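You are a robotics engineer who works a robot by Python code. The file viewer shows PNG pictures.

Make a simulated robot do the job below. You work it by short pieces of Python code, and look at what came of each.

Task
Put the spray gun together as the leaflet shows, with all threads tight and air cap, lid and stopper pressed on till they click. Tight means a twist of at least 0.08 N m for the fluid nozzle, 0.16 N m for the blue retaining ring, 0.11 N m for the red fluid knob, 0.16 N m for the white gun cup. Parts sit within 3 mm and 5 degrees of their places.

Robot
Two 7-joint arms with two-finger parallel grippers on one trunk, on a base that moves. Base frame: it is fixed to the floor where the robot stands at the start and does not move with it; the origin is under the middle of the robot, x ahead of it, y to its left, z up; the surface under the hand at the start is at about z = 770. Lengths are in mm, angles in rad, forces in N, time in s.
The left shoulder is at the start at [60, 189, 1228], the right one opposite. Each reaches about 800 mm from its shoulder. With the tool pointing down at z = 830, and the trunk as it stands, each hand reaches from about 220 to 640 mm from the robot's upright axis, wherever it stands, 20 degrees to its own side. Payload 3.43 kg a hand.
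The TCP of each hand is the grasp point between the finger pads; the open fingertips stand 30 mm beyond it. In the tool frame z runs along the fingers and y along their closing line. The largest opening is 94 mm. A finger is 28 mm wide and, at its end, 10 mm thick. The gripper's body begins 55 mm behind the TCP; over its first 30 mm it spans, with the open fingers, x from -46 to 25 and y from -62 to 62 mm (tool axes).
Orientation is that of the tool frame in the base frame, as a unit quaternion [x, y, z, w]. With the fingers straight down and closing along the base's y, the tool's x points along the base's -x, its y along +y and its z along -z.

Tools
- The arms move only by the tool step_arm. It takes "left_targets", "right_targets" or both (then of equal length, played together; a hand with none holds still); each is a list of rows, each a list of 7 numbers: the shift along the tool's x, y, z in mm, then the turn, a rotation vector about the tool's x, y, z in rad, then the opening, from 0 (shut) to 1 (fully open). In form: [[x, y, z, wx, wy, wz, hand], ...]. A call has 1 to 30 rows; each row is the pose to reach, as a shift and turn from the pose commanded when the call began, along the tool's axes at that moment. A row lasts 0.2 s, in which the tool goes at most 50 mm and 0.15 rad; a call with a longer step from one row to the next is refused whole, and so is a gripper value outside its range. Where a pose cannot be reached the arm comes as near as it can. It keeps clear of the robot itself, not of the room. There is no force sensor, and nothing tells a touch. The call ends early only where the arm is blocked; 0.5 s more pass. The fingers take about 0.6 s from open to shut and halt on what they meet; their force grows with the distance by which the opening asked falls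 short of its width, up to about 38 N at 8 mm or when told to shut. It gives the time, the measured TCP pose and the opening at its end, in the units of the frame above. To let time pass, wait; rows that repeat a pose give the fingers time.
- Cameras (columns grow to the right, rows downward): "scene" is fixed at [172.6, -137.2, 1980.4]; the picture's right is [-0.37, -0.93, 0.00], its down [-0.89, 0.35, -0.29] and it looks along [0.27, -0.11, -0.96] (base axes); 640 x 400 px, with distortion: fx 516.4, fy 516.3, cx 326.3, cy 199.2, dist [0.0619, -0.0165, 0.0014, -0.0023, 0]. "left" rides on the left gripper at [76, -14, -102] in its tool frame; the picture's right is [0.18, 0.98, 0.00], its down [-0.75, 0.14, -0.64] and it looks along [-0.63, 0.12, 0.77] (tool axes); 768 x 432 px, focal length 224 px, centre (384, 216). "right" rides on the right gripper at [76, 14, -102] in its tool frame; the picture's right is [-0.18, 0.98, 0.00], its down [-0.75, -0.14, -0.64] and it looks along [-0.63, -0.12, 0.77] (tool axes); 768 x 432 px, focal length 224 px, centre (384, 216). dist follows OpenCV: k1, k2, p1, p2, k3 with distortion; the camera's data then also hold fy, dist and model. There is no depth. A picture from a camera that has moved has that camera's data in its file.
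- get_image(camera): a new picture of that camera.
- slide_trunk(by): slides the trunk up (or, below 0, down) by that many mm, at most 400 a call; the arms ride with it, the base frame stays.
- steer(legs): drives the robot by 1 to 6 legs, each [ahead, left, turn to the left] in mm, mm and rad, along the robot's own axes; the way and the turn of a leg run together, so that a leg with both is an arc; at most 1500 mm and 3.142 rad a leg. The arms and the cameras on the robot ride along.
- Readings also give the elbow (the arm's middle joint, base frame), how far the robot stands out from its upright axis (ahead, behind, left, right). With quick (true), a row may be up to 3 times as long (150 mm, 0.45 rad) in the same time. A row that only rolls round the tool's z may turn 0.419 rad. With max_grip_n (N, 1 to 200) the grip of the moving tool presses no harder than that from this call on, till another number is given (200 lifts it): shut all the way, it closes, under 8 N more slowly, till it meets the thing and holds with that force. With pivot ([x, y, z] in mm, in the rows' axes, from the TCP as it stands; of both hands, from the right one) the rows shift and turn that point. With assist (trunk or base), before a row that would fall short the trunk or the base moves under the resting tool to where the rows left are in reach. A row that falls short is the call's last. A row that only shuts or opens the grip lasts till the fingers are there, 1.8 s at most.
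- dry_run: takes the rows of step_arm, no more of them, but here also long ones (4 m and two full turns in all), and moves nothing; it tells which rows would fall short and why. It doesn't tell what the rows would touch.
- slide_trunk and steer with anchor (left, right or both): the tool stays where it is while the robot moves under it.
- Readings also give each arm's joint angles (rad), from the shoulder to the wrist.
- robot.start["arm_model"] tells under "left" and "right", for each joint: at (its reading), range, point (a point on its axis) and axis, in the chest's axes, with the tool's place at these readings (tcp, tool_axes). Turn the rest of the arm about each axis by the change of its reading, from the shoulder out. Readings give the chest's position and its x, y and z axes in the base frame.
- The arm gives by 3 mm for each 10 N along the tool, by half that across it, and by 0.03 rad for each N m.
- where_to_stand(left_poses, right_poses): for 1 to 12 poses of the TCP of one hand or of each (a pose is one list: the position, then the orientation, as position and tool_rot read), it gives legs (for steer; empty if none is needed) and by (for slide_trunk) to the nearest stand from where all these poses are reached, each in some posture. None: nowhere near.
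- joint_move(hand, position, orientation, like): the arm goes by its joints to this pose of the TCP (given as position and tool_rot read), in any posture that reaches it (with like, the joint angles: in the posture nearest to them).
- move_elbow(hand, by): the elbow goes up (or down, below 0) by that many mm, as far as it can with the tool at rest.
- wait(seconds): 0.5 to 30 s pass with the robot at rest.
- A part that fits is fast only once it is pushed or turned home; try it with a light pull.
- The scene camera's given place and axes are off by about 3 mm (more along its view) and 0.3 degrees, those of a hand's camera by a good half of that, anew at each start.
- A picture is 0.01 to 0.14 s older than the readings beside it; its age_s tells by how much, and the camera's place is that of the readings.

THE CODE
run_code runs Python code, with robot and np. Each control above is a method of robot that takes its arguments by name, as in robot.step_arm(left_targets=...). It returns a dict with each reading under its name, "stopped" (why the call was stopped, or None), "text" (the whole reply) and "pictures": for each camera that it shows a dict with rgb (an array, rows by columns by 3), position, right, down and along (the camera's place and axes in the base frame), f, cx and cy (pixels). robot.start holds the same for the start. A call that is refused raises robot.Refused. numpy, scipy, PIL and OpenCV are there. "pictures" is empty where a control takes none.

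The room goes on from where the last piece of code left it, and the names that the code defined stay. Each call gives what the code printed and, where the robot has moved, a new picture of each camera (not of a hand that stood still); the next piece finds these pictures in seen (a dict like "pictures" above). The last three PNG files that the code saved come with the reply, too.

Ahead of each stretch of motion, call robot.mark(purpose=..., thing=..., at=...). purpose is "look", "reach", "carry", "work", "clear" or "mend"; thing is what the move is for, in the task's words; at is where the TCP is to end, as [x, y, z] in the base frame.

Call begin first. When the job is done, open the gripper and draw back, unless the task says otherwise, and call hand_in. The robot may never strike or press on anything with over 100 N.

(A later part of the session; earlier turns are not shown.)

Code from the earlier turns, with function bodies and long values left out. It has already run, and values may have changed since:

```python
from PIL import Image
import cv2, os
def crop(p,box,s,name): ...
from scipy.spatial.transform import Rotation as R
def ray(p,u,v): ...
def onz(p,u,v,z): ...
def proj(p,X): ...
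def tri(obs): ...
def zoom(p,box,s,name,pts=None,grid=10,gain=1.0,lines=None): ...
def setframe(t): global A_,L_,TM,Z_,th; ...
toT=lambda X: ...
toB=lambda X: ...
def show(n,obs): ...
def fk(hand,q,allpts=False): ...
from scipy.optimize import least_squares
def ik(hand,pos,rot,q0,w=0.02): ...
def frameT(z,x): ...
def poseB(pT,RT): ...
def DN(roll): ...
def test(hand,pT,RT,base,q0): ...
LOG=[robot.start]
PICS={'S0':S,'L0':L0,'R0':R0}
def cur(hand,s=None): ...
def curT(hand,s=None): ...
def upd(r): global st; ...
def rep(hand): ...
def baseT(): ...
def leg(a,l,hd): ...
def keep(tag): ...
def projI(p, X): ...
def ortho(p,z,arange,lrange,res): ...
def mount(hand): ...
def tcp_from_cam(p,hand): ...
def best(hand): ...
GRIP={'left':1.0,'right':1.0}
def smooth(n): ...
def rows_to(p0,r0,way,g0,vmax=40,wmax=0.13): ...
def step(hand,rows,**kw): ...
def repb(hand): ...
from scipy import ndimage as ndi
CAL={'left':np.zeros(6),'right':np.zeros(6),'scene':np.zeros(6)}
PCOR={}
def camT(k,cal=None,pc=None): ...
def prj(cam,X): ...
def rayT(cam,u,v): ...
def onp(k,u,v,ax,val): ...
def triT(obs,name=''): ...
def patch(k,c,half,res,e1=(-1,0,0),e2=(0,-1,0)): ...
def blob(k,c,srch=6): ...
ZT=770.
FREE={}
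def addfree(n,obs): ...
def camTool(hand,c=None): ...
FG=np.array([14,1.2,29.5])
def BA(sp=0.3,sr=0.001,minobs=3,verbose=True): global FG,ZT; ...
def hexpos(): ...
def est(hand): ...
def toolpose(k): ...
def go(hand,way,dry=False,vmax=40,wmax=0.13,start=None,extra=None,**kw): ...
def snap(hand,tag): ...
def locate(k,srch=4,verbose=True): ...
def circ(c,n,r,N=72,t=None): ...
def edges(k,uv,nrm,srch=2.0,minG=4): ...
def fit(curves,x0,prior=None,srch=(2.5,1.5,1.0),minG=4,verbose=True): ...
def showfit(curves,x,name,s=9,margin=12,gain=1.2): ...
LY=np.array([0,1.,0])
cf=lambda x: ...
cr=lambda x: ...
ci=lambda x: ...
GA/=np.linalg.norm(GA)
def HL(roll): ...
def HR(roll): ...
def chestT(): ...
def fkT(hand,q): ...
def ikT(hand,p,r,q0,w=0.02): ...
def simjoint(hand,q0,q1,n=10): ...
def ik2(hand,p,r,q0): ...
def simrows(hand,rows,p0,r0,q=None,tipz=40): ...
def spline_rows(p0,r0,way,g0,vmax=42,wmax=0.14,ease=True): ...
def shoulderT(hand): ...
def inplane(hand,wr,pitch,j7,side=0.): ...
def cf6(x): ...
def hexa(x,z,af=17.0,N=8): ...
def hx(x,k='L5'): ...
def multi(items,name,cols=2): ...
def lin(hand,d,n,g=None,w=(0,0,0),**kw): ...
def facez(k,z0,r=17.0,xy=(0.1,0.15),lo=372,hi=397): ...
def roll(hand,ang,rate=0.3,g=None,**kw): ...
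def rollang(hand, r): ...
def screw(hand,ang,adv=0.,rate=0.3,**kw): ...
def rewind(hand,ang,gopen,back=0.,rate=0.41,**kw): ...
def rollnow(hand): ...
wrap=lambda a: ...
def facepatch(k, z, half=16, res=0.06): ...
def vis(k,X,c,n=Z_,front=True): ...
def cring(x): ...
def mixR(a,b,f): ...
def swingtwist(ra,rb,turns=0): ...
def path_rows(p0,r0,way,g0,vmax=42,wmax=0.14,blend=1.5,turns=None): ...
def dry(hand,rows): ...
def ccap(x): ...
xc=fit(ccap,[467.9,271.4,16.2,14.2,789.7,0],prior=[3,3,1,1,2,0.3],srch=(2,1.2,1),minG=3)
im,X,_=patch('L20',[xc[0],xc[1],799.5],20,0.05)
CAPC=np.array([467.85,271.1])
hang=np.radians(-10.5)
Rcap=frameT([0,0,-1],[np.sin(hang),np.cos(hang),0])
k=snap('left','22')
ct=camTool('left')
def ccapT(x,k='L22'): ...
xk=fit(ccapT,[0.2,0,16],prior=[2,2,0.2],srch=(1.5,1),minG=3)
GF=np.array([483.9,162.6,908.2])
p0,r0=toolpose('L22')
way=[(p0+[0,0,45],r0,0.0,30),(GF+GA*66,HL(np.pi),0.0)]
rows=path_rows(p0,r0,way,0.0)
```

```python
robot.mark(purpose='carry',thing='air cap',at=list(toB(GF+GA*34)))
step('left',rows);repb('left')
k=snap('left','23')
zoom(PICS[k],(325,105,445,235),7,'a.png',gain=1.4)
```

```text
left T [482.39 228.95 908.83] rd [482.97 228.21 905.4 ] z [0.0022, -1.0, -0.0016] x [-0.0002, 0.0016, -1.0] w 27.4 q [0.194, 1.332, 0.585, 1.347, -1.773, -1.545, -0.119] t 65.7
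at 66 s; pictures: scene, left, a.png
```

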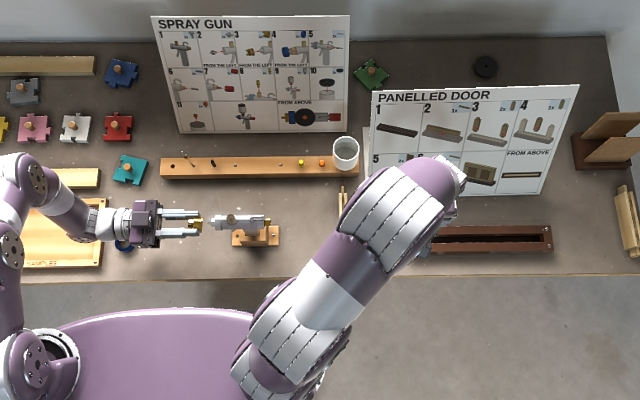

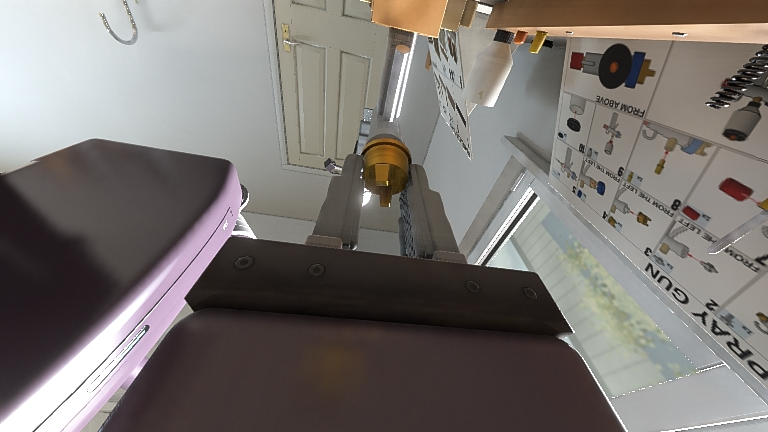

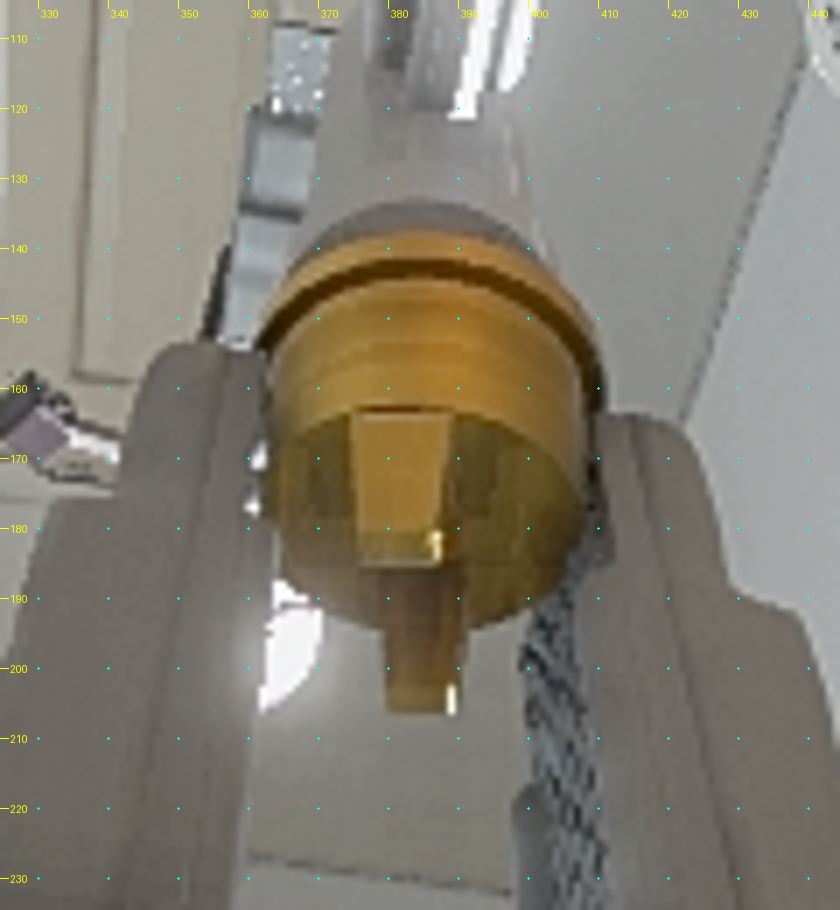

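```python
def capmodel(x):
    Rm=R.from_rotvec(x[3:6]).as_matrix();o=np.array(x[:3])
    T=lambda X:np.array(X)@Rm.T+o
    return T
def ccap6(x,k='L23'):
    T=capmodel(x);out=[]
    X=T(circ([0,0,0],[0,0,1],14.2));uv=prj(ct,X);u,v=uv.T
    out.append((k,ct,X,(u>365)&(u<405)&((u<373)|(u>392))))
    for z,r in ((18.1,16.2),(15.1,16.2),(15.1,14.2)):
        t=np.linspace(-1.1,1.1,40);X=T(np.c_[r*np.cos(t),r*np.sin(t),np.full(40,z)]);out.append((k,ct,X))
    return out
def hornpts(x): return capmodel(x)([[9.85,0,-10.6],[-9.85,0,-10.6]])
man=[((14.2,0,0),(383,162.5)),((-14.2,0,0),(385.5,195.3)),((16.2,0,18.1),(384,137.5)),((9.85,0,-10.6),(381.3,182.8)),((-9.85,0,-10.6),(384.5,204.3))]
def f(x):
    T=capmodel(x)
    e=[]
    for P_,U in man:
        d=prj(ct,T([P_]))[0]-U
        e+=list(d if P_[2]<0 else [d[0]*0.1,d[1]])
    X=T(circ([0,0,0],[0,0,1],14.2));uv=prj(ct,X);e+= [uv[:,0].max()-407.8,uv[:,0].min()-361.7]
    return e
s=least_squares(f,[3,0,16,0,0.2,0]);print(s.x,s.fun)
x6=fit(ccap6,s.x,prior=[3,3,3,.2,.2,.02],srch=(1.5,1,0.8),minG=3);print(np.degrees(x6[3:]),prj(ct,hornpts(x6)))
showfit(ccap6,x6,'a.png',s=12,margin=15)
for k_ in LOG[-3:]: print(k_['time'],k_.get('stopped'))
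```

```text
[ 6.59  0.47 15.97 -0.08  0.31 -0.26] [-0.06  0.1   0.1  -0.35  0.12  0.49 -0.06 -0.17 -0.07 -0.1   0.69 -0.58]
fit [ 6.81  0.03 15.43 -0.03  0.3  -0.26] n [27, 33, 40, 40] rms px 0.15 sd [0.09 0.05 0.23 0.01 0.   0.02]
[ -1.88  17.03 -14.84] [[381.62 182.62]
 [384.55 204.36]]
61.6 None
62.1 None
65.7 None
at 66 s; pictures: a.png
```

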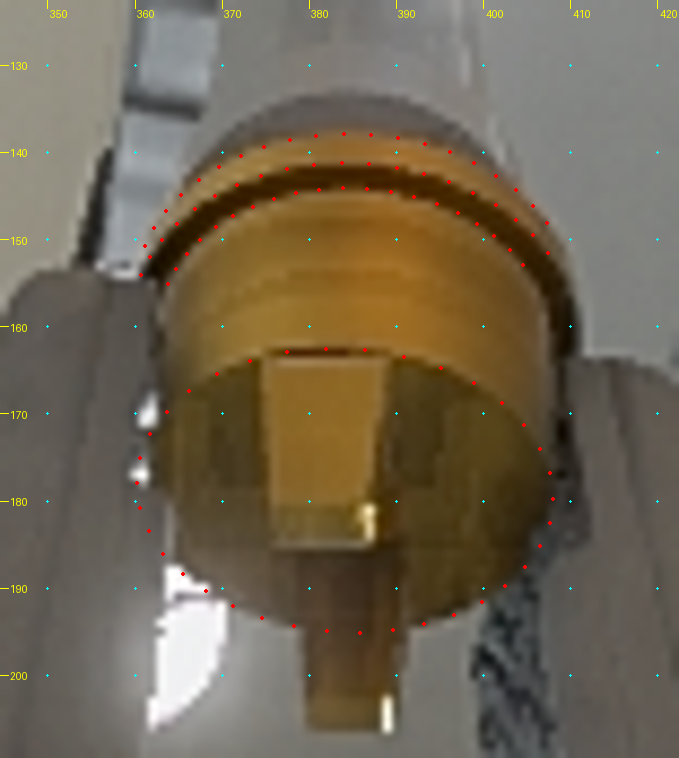

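```python
kr=snap('right','2');PCOR['R2']=PCOR['R1']
sc=robot.get_image(camera='scene')['pictures']['scene'];PICS['S3']=dict(sc,hand='scene')
multi([('R1',(580,30,768,130),4),('R2',(580,30,768,130),4),('S1',(170,195,290,255),6.3),('S3',(170,195,290,255),6.3)],'a.png')
for k in ('R1','R2'):
    cr=lambda x:[(k,None,circ([x[0],48.5,x[1]],LY,r)) for r in (8.42,4.96)]
    fit(cr,[485.5,907.5])
```

```text
fit [485.66 907.43] n [69, 72] rms px 0.17 sd [0.03 0.03]
fit [486.33 907.54] n [70, 72] rms px 0.2 sd [0.03 0.03]
at 66 s; pictures: a.png
```

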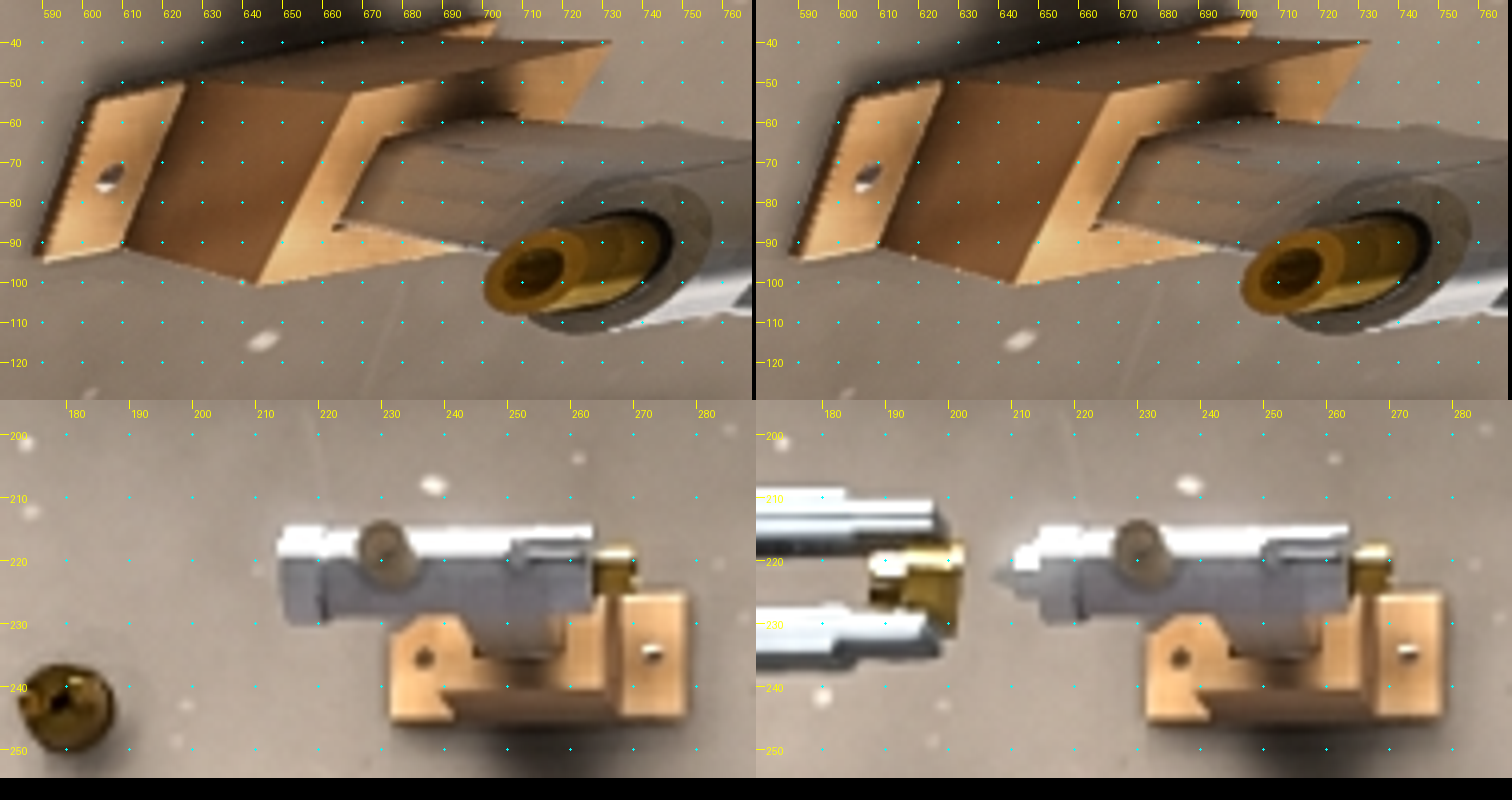

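```python
def tool_for(pc,Rc_world,x):
    Rc=R.from_rotvec(x[3:6]).as_matrix();Rt=Rc_world@Rc.T
    return pc-Rt@np.array(x[:3]),Rt
GF=np.array([484.4,162.6,908.2])
p0,r0=est('left');p0=np.array([482.9,228.6,907.6])
pt,rt=tool_for(GF+GA*(18.1+33),HL(0),x6)
print(swingtwist(r0,rt))
rows=path_rows(p0,r0,[(pt,rt,0.0)],0.0,wmax=0.145);q=simrows('left',rows[::3]+rows[-1:],p0,r0,tipz=34)
if dry('left',rows):
    robot.mark(purpose='mend',thing='air cap',at=list(toB(pt)))
    step('left',rows,max_grip_n=24);repb('left')
    k=snap('left','24');locate(k,4)
    zoom(PICS[k],(325,105,445,235),7,'a.png',gain=1.2)
```

```text
(array([0.29, 0.  , 0.08]), np.float64(-2.8809144841370875))
0 tip [483. 195. 907.] cam [478. 334. 818.] wr [482. 434. 909.] [ 0.19  1.33  0.58  1.35 -1.77 -1.54 -0.07] 0.0 0.0
1 tip [484. 195. 906.] cam [442. 337. 832.] wr [480. 434. 917.] [ 0.19  1.3   0.58  1.39 -1.75 -1.5   0.33] 0.0 0.0
2 tip [484. 195. 904.] cam [411. 337. 859.] wr [478. 433. 926.] [ 0.19  1.27  0.58  1.44 -1.73 -1.46  0.73] 0.0 0.0
3 tip [485. 196. 903.] cam [393. 333. 897.] wr [476. 432. 934.] [ 0.19  1.25  0.57  1.48 -1.71 -1.41  1.14] 0.0 0.0
4 tip [485. 196. 901.] cam [390. 326. 938.] wr [474. 431. 943.] [ 0.19  1.22  0.57  1.52 -1.69 -1.37  1.55] 0.0 0.0
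5 tip [486. 197. 899.] cam [403. 317. 977.] wr [472. 430. 951.] [ 0.18  1.2   0.56  1.56 -1.66 -1.33  1.96] 0.0 0.0
6 tip [487. 197. 898.] cam [ 429.  309. 1006.] wr [470. 428. 959.] [ 0.18  1.17  0.56  1.6  -1.64 -1.29  2.36] 0.0 0.0
7 tip [487. 198. 897.] cam [ 454.  304. 1020.] wr [469. 426. 966.] [ 0.17  1.15  0.55  1.63 -1.61 -1.26  2.67] 0.0 0.0
8 tip [487. 198. 897.] cam [ 454.  304. 1020.] wr [469. 426. 966.] [ 0.17  1.15  0.55  1.63 -1.61 -1.26  2.67] 0.0 0.0
22 rows: every row is in reach
left T [485.37 230.64 907.57] rd [484.98 230.79 905.  ] z [0.0776, -0.9548, -0.287] x [-0.2464, -0.2973, 0.9224] w 0.0 q [0.176, 1.264, 0.349, 1.768, -1.604, -1.264, 2.623] t 70.4
L24 n 8 ok 8 med 0.11 cor [-0.22 -0.07 -0.38] [-2.11  1.23 -0.88] tool [484.94 230.31 907.33] [0.0764, -0.9554, -0.2851]
at 71 s; pictures: scene, left, a.png
```

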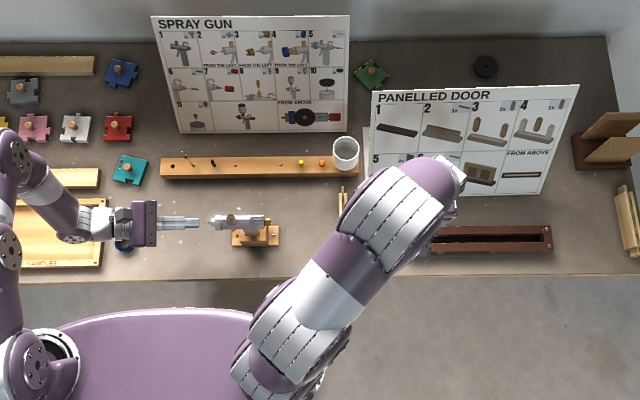

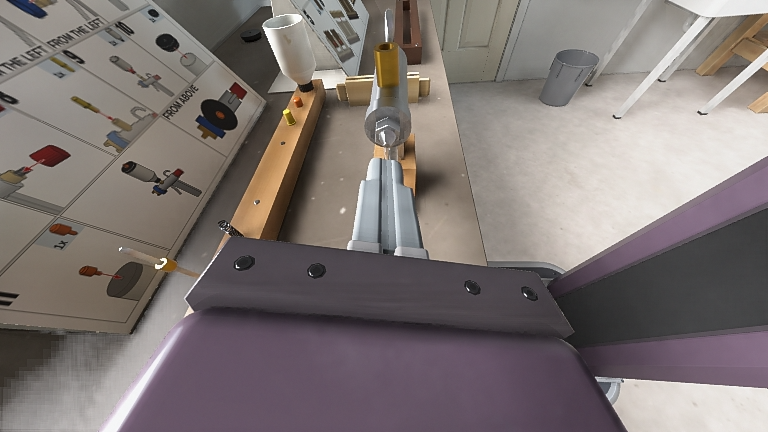

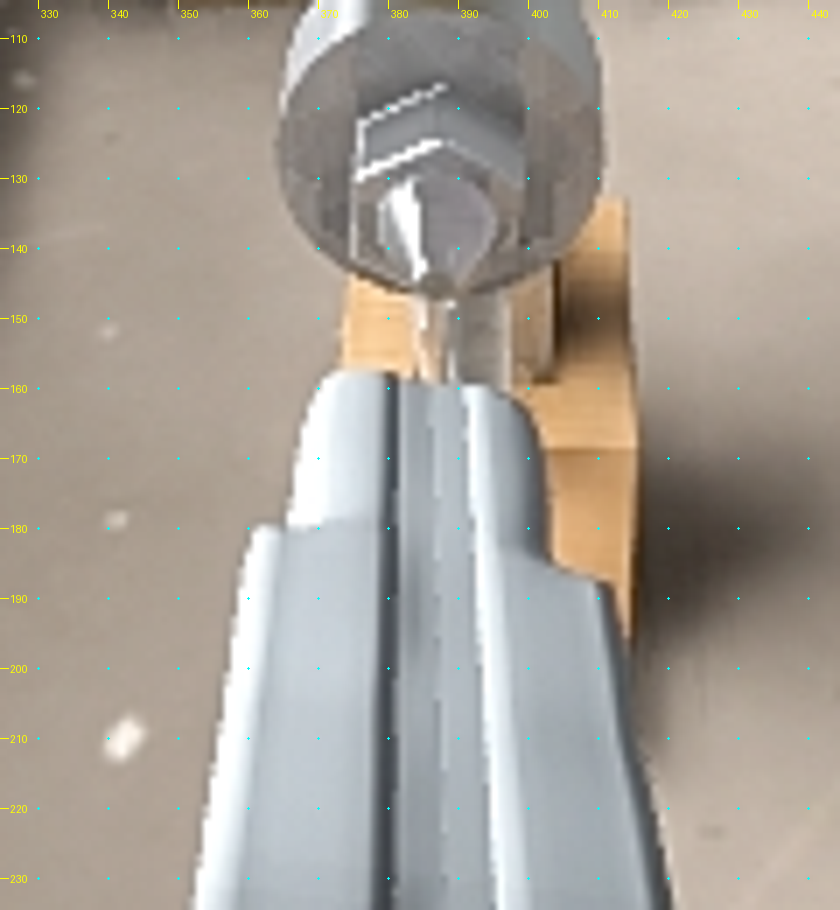

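```python
sc=robot.get_image(camera='scene')['pictures']['scene'];PICS['S4']=dict(sc,hand='scene')
kr=snap('right','3');PCOR['R3']=PCOR['R1']
zoom(PICS['S4'],(0,150,400,340),4,'a.png',grid=0,gain=1.2)
zoom(PICS['R3'],(0,0,768,260),2,'b.png',grid=0,gain=1.2)
d=np.abs(PICS['S4']['rgb'].astype(int)-PICS['S3']['rgb'].astype(int)).max(2)
d2=np.abs(PICS['R3']['rgb'].astype(int)-PICS['R2']['rgb'].astype(int)).max(2)
Image.fromarray(np.clip(np.hstack([np.pad(d,((0,32),(0,0))),d2])*4,0,255).astype(np.uint8)).save('c.png')
```

```text
at 72 s; pictures: a.png, b.png, c.png
```

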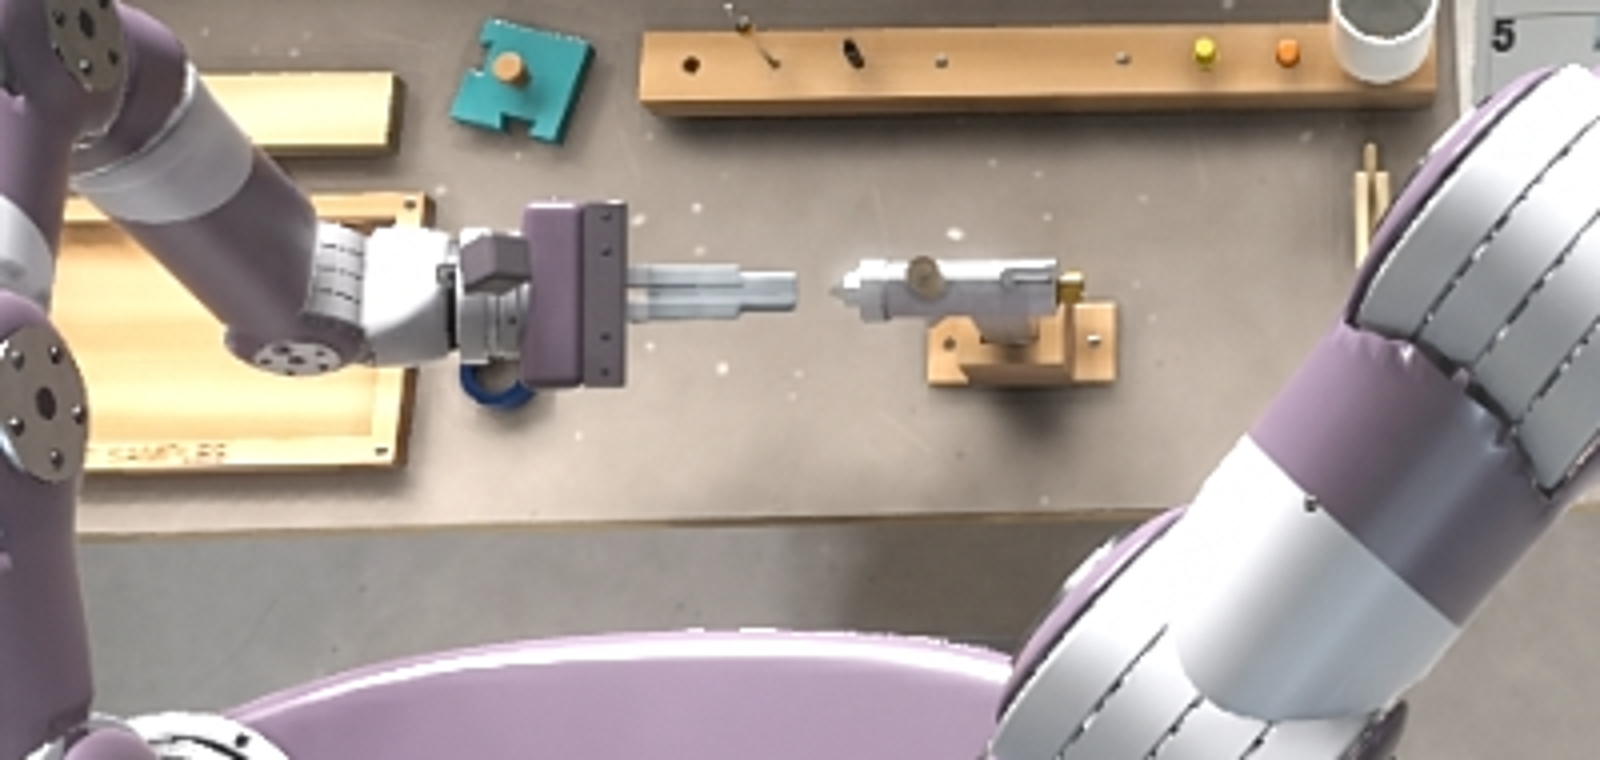

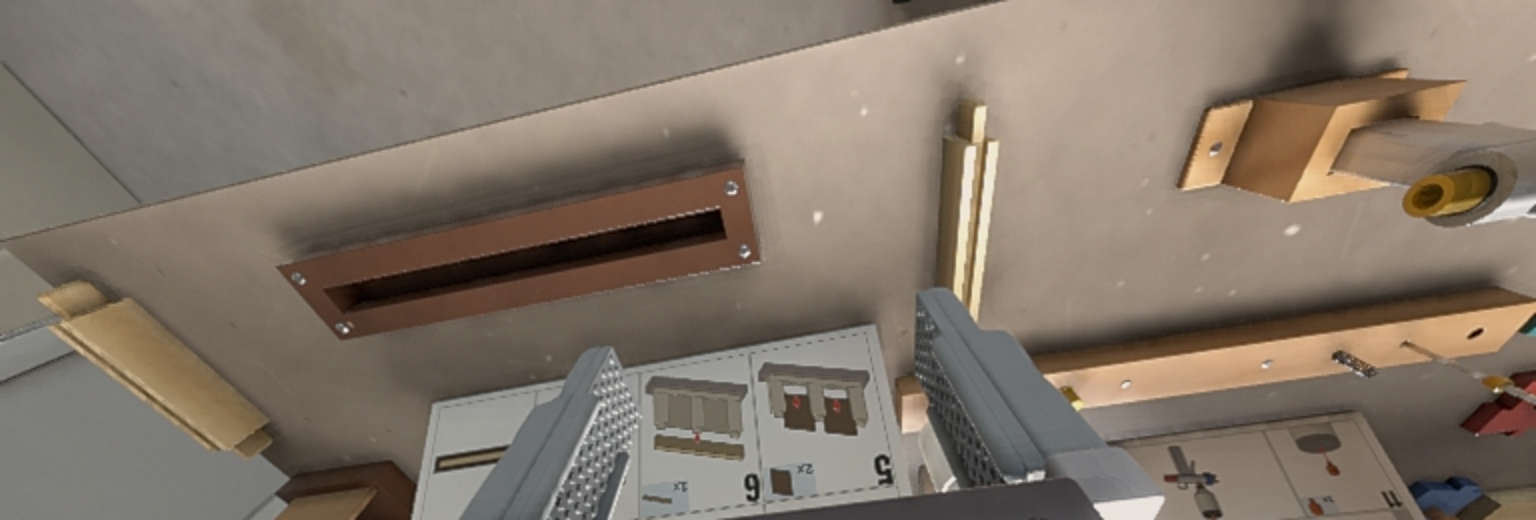

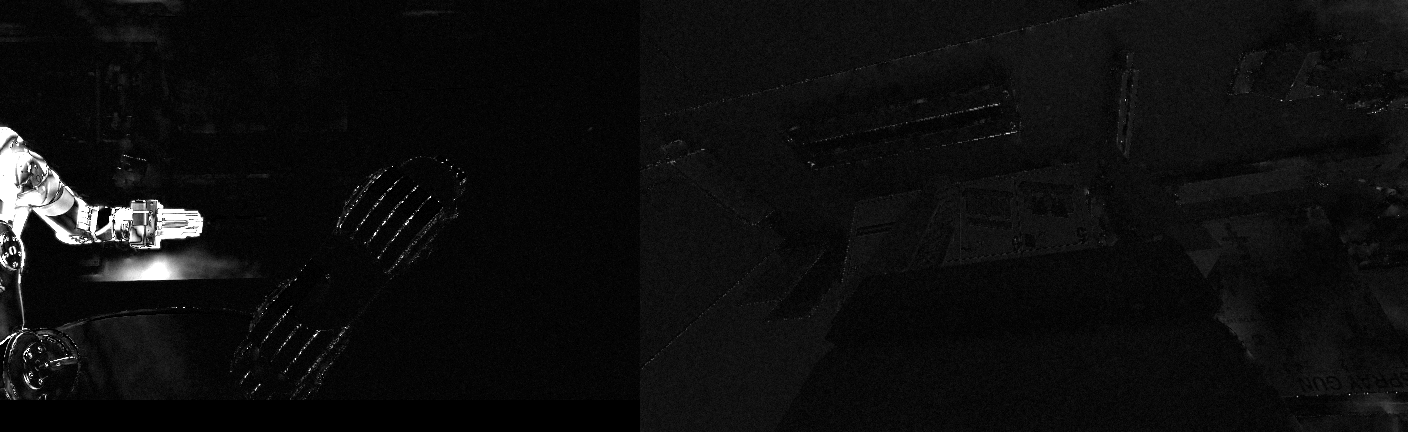

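```python
k=snap('left','25')
zoom(PICS[k],(430,0,768,432),3.2,'a.png',grid=0,gain=1.1)
zoom(PICS[k],(80,0,420,340),4,'b.png',grid=0,gain=1.3)
for k_ in LOG[-2:]: print(k_['text'])
```

```text
time: 65.7
left_position: [532.6, 40.9, 905.4]
left_tool_rot: [0.582, 0.402, -0.582, 0.401]
left_grip_width: 27.4
left_joint angles: [0.194, 1.332, 0.585, 1.347, -1.773, -1.545, -0.119]
left_elbow: [602.2, 236.1, 1180.8]
right_position: [346.0, -392.0, 1025.1]
right_tool_rot: [0.175, 0.985, 0.001, -0.001]
right_grip_width: 94.0
right_joint angles: [0.752, 0.353, 0.527, 1.772, 0.0, 0.492, -0.752]
right_elbow: [275.8, -251.5, 1451.0]
left joints allow a turn about the tool's z of: [3.142, -3.142]
trunk travel left (down, up): [-800.0, 190.0]
robot x, y, heading: [191.5, 129.2, -0.352]
stands out: [425.0, 264.0, 297.0, 495.0]
chest position: [193.9, 123.5, 1229.9]
chest axes: [[0.9383, -0.3459, -0.0015], [0.3459, 0.9383, 0.0007], [0.0012, -0.0011, 1.0]]
time: 70.4
left_position: [535.4, 42.6, 905.0]
left_tool_rot: [-0.39, 0.701, -0.418, -0.426]
left_grip_width: 0.0
left_joint angles: [0.176, 1.264, 0.349, 1.768, -1.604, -1.264, 2.623]
left_elbow: [613.6, 226.6, 1238.9]
right_position: [346.1, -392.0, 1025.1]
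right_tool_rot: [0.175, 0.985, 0.001, -0.001]
right_grip_width: 94.0
right_joint angles: [0.752, 0.353, 0.527, 1.772, 0.0, 0.492, -0.752]
right_elbow: [275.8, -251.5, 1451.0]
left joints allow a turn about the tool's z of: [5.934, -0.349]
trunk travel left (down, up): [-800.0, 190.0]
robot x, y, heading: [191.5, 129.2, -0.352]
stands out: [428.0, 264.0, 294.0, 495.0]
chest position: [193.9, 123.5, 1229.9]
chest axes: [[0.9383, -0.3459, -0.0015], [0.3459, 0.9383, 0.0006], [0.0012, -0.0011, 1.0]]
at 72 s; pictures: a.png, b.png
```

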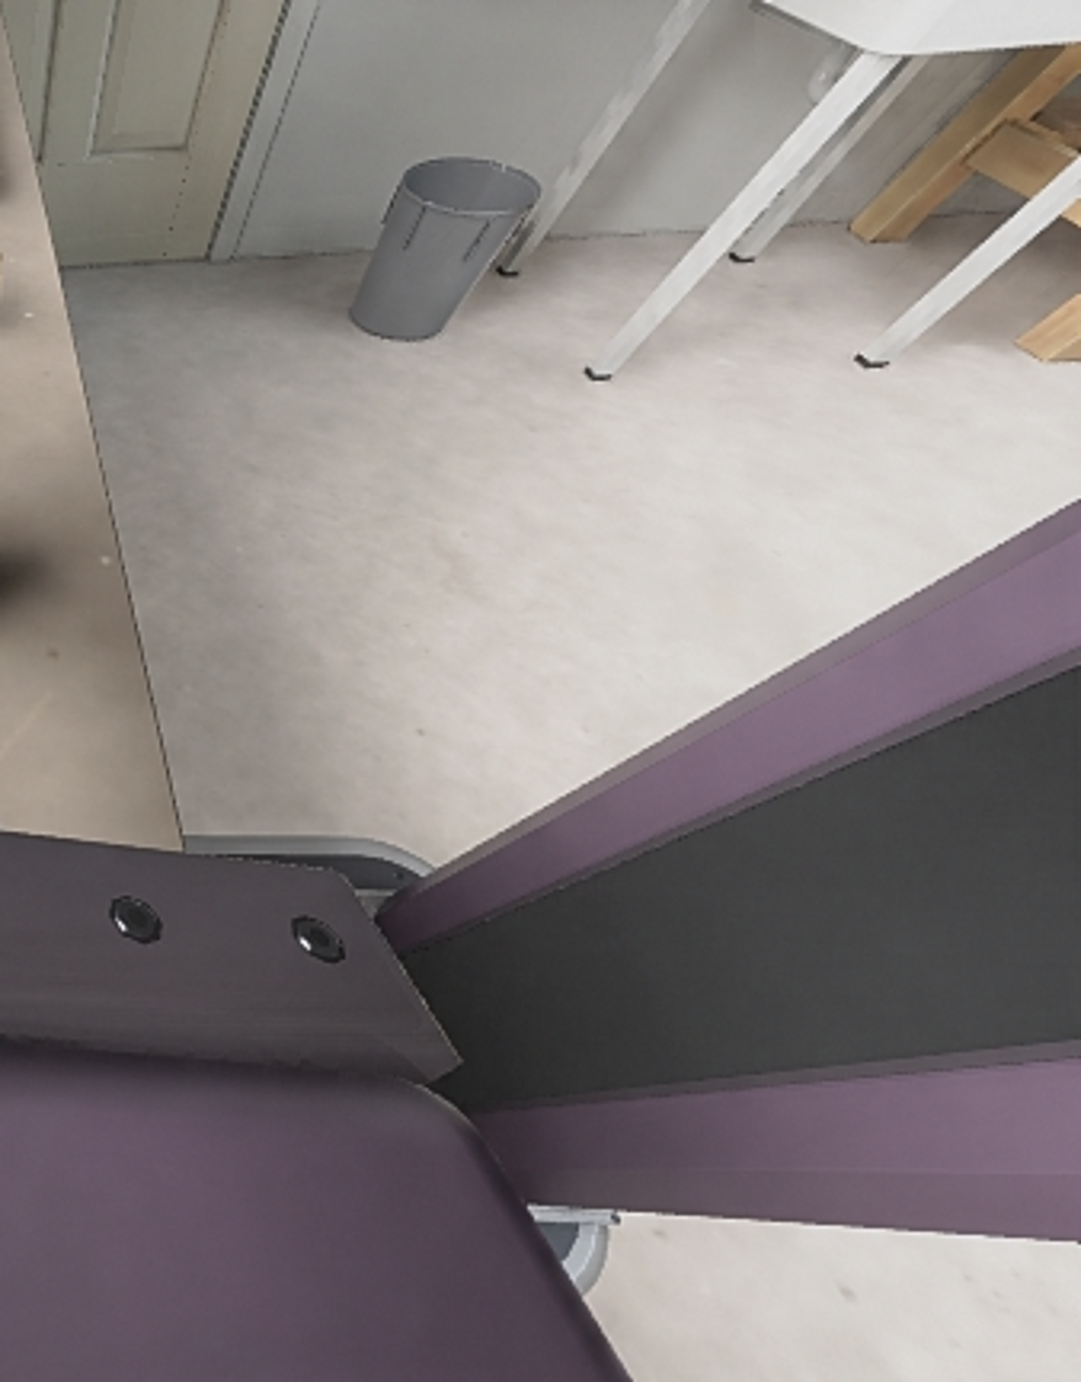

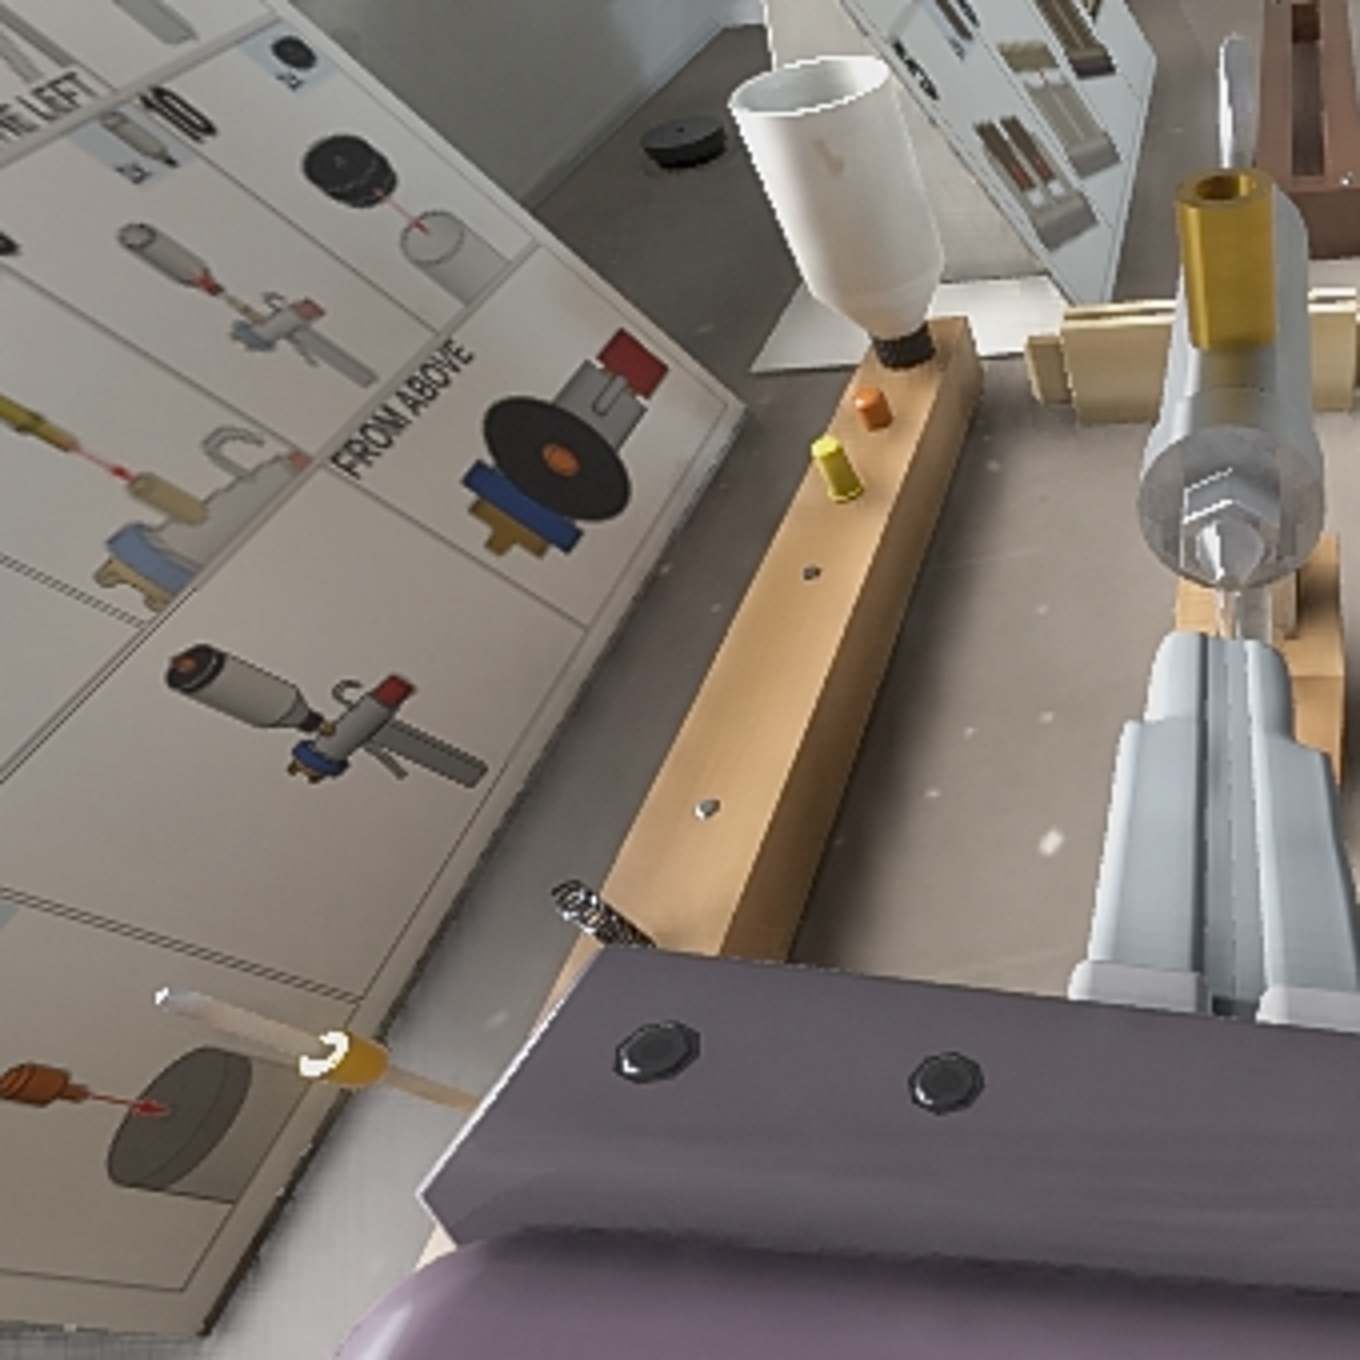

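```python
p0,r0=toolpose('L24')
Rl=frameT([0,-0.72,-0.69],[-0.15,-0.7,0.7]);pl=np.array([345,385,885.])
rows=path_rows(p0,r0,[(pl,Rl,0.6)],0.0);q=simrows('left',rows,p0,r0,tipz=30)
if dry('left',rows):
    robot.mark(purpose='mend',thing='air cap',at=list(toB(pl)))
    step('left',rows);repb('left')
    k=snap('left','26')
    zoom(PICS[k],(0,0,768,432),2,'a.png',grid=0,gain=1.4)
```

```text
0 tip [479. 211. 897.] cam [ 448.  310. 1021.] wr [462. 433. 970.] [ 0.2   1.25  0.35  1.8  -1.62 -1.23  2.61] 0.0 0.0
1 tip [456. 237. 891.] cam [ 428.  326. 1023.] wr [442. 453. 981.] [ 0.3   1.22  0.35  1.88 -1.68 -1.12  2.56] 0.0 0.0
2 tip [429. 267. 884.] cam [ 405.  344. 1025.] wr [418. 475. 993.] [ 0.41  1.18  0.35  1.96 -1.73 -0.99  2.52] 0.0 0.0
3 tip [403. 297. 878.] cam [ 382.  362. 1025.] wr [ 395.  494. 1005.] [ 0.52  1.15  0.36  2.02 -1.79 -0.86  2.48] 0.0 0.0
4 tip [377. 327. 872.] cam [ 359.  379. 1024.] wr [ 372.  513. 1016.] [ 0.65  1.13  0.36  2.08 -1.84 -0.72  2.44] 0.0 0.0
5 tip [353. 354. 866.] cam [ 339.  394. 1023.] wr [ 352.  528. 1024.] [ 0.76  1.1   0.36  2.12 -1.89 -0.6   2.41] 0.0 0.0
6 tip [345. 363. 864.] cam [ 332.  399. 1022.] wr [ 345.  533. 1027.] [ 0.8   1.09  0.36  2.13 -1.91 -0.56  2.4 ] 0.0 0.0
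7 rows: every row is in reach
left T [342.86 384.09 882.99] rd [342.46 385.64 882.1 ] z [0.0018, -0.7228, -0.6911] x [-0.1517, -0.6833, 0.7142] w 56.1 q [0.81, 1.054, 0.452, 2.073, -1.923, -0.555, 2.403] t 74.3
at 74 s; pictures: scene, left, a.png
```

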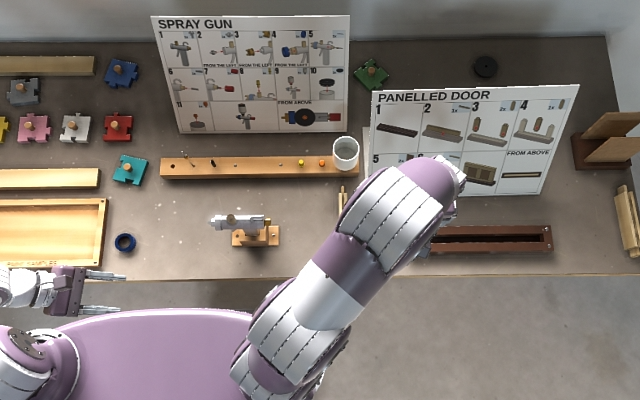

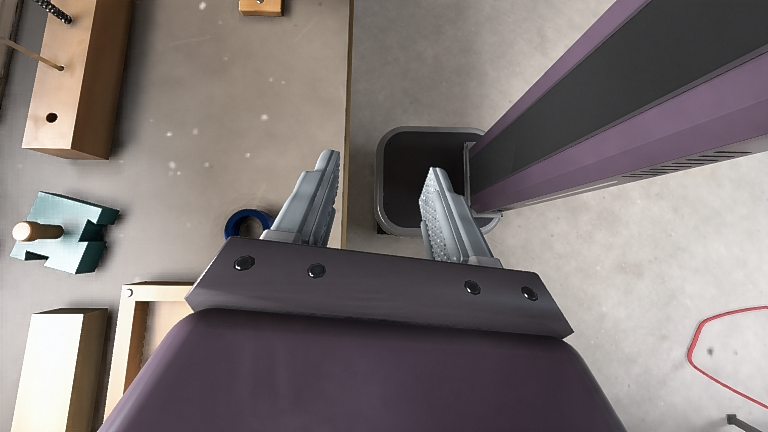

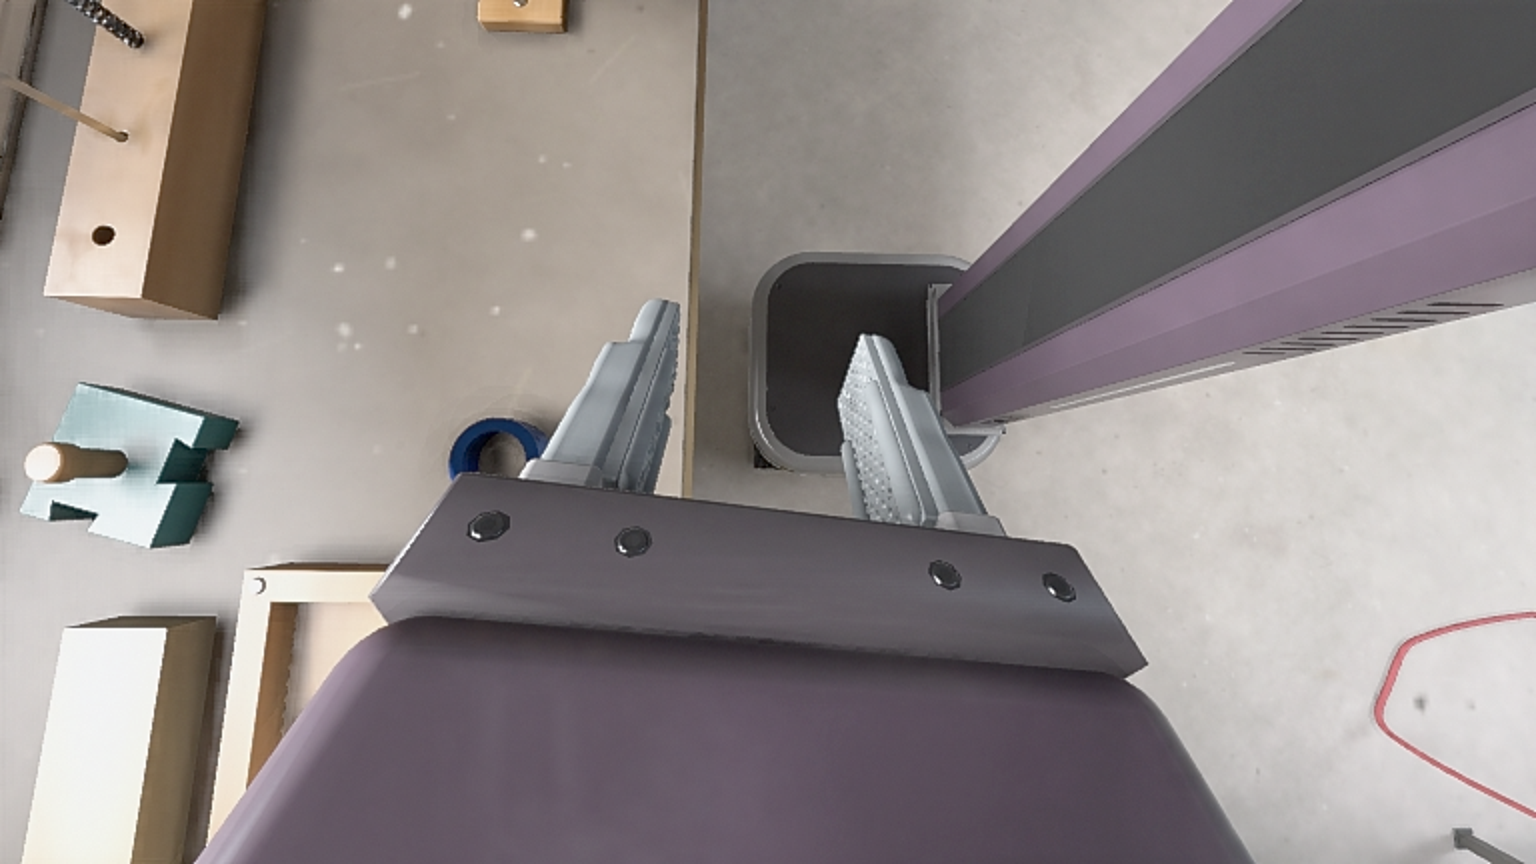

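```python
def brass(p,minn=2):
    hsv=cv2.cvtColor(p['rgb'],cv2.COLOR_RGB2HSV).astype(int)
    m=(hsv[...,0]>=14)&(hsv[...,0]<=30)&(hsv[...,1]>140)&(hsv[...,2]>35)
    lab,n=ndi.label(ndi.binary_dilation(m,iterations=2))
    return [(int(m[lab==i].sum()),tuple(np.round(ndi.center_of_mass(lab==i))[::-1].astype(int).tolist())) for i in range(1,n+1) if m[lab==i].sum()>=minn]
sc=robot.get_image(camera='scene')['pictures']['scene'];PICS['S5']=dict(sc,hand='scene')
snap('right','4')
for k in ('S1','S5','L26','L25','R4'): print(k,brass(PICS[k]))
zoom(PICS['S5'],(0,0,640,400),2.5,'a.png',grid=0,gain=1.3)
zoom(PICS['L26'],(335,60,560,280),6,'b.png',grid=0,gain=1.6)
```

```text
S1 [(10, (267, 34)), (11, (250, 52)), (3, (257, 83)), (19, (285, 117)), (431, (616, 129)), (2, (594, 150)), (13, (185, 158)), (136, (250, 161)), (84, (302, 164)), (55, (326, 167)), (8, (203, 160)), (13, (213, 164)), (4, (597, 162)), (7, (193, 165)), (3, (129, 169)), (11, (38, 174)), (276, (238, 175)), (7, (98, 182)), (14, (25, 187)), (74, (103, 229)), (2, (631, 202)), (17, (95, 207)), (280, (42, 208)), (45, (267, 227)), (5, (259, 234)), (7, (237, 235)), (3, (245, 235)), (135, (180, 243)), (11, (239, 244)), (2, (262, 241))]
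S5 [(11, (267, 34)), (12, (250, 52)), (3, (257, 83)), (18, (285, 117)), (187, (4, 127)), (428, (616, 129)), (3, (117, 126)), (11, (186, 157)), (108, (247, 161)), (80, (302, 164)), (42, (324, 164)), (2, (180, 160)), (7, (203, 161)), (16, (213, 163)), (7, (172, 166)), (7, (193, 165)), (3, (280, 165)), (2, (130, 168)), (155, (266, 174)), (3, (333, 173)), (72, (184, 176)), (20, (92, 185)), (20, (30, 187)), (2, (344, 192)), (77, (103, 230)), (3, (631, 202)), (270, (48, 207)), (47, (267, 228)), (4, (258, 234)), (7, (237, 235)), (3, (245, 235)), (9, (238, 244))]
L26 [(2231, (101, 74)), (168, (261, 9)), (3, (262, 2)), (18, (58, 67)), (3, (46, 118)), (2, (108, 153)), (29, (31, 232)), (14, (155, 284)), (10, (184, 284)), (14, (144, 302)), (81, (139, 338)), (3, (127, 367)), (6, (125, 381)), (2, (91, 429))]
L25 [(4, (753, 36)), (5, (743, 39)), (921, (387, 66)), (2, (733, 47)), (43, (61, 64)), (15, (354, 79)), (2, (312, 82)), (4, (342, 87)), (12, (419, 91)), (26, (308, 94)), (87, (84, 104)), (1014, (288, 181)), (2, (294, 105)), (2, (301, 106)), (131, (289, 117)), (88, (206, 132)), (2, (274, 132)), (29, (277, 148)), (33, (405, 151)), (4, (260, 161)), (46, (413, 177)), (2, (162, 183)), (2, (154, 192)), (3, (258, 202)), (3, (238, 231)), (123, (169, 266))]
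R4 [(42, (695, 37)), (1425, (649, 67)), (23, (483, 65)), (112, (487, 110)), (763, (722, 97)), (1181, (636, 165)), (4, (55, 150)), (9, (763, 161)), (12, (737, 167)), (5, (41, 172)), (26, (706, 174)), (5, (669, 176)), (16, (67, 192)), (70, (748, 191)), (8, (451, 196)), (35, (535, 197)), (31, (94, 212)), (10, (127, 216)), (3, (178, 244)), (2, (170, 245)), (1108, (170, 283)), (2, (164, 246)), (20, (722, 259)), (4, (741, 258)), (2, (201, 262)), (19, (592, 291)), (2, (173, 306)), (59, (617, 340)), (3, (709, 340)), (8, (734, 348))]
at 74 s; pictures: a.png, b.png
```

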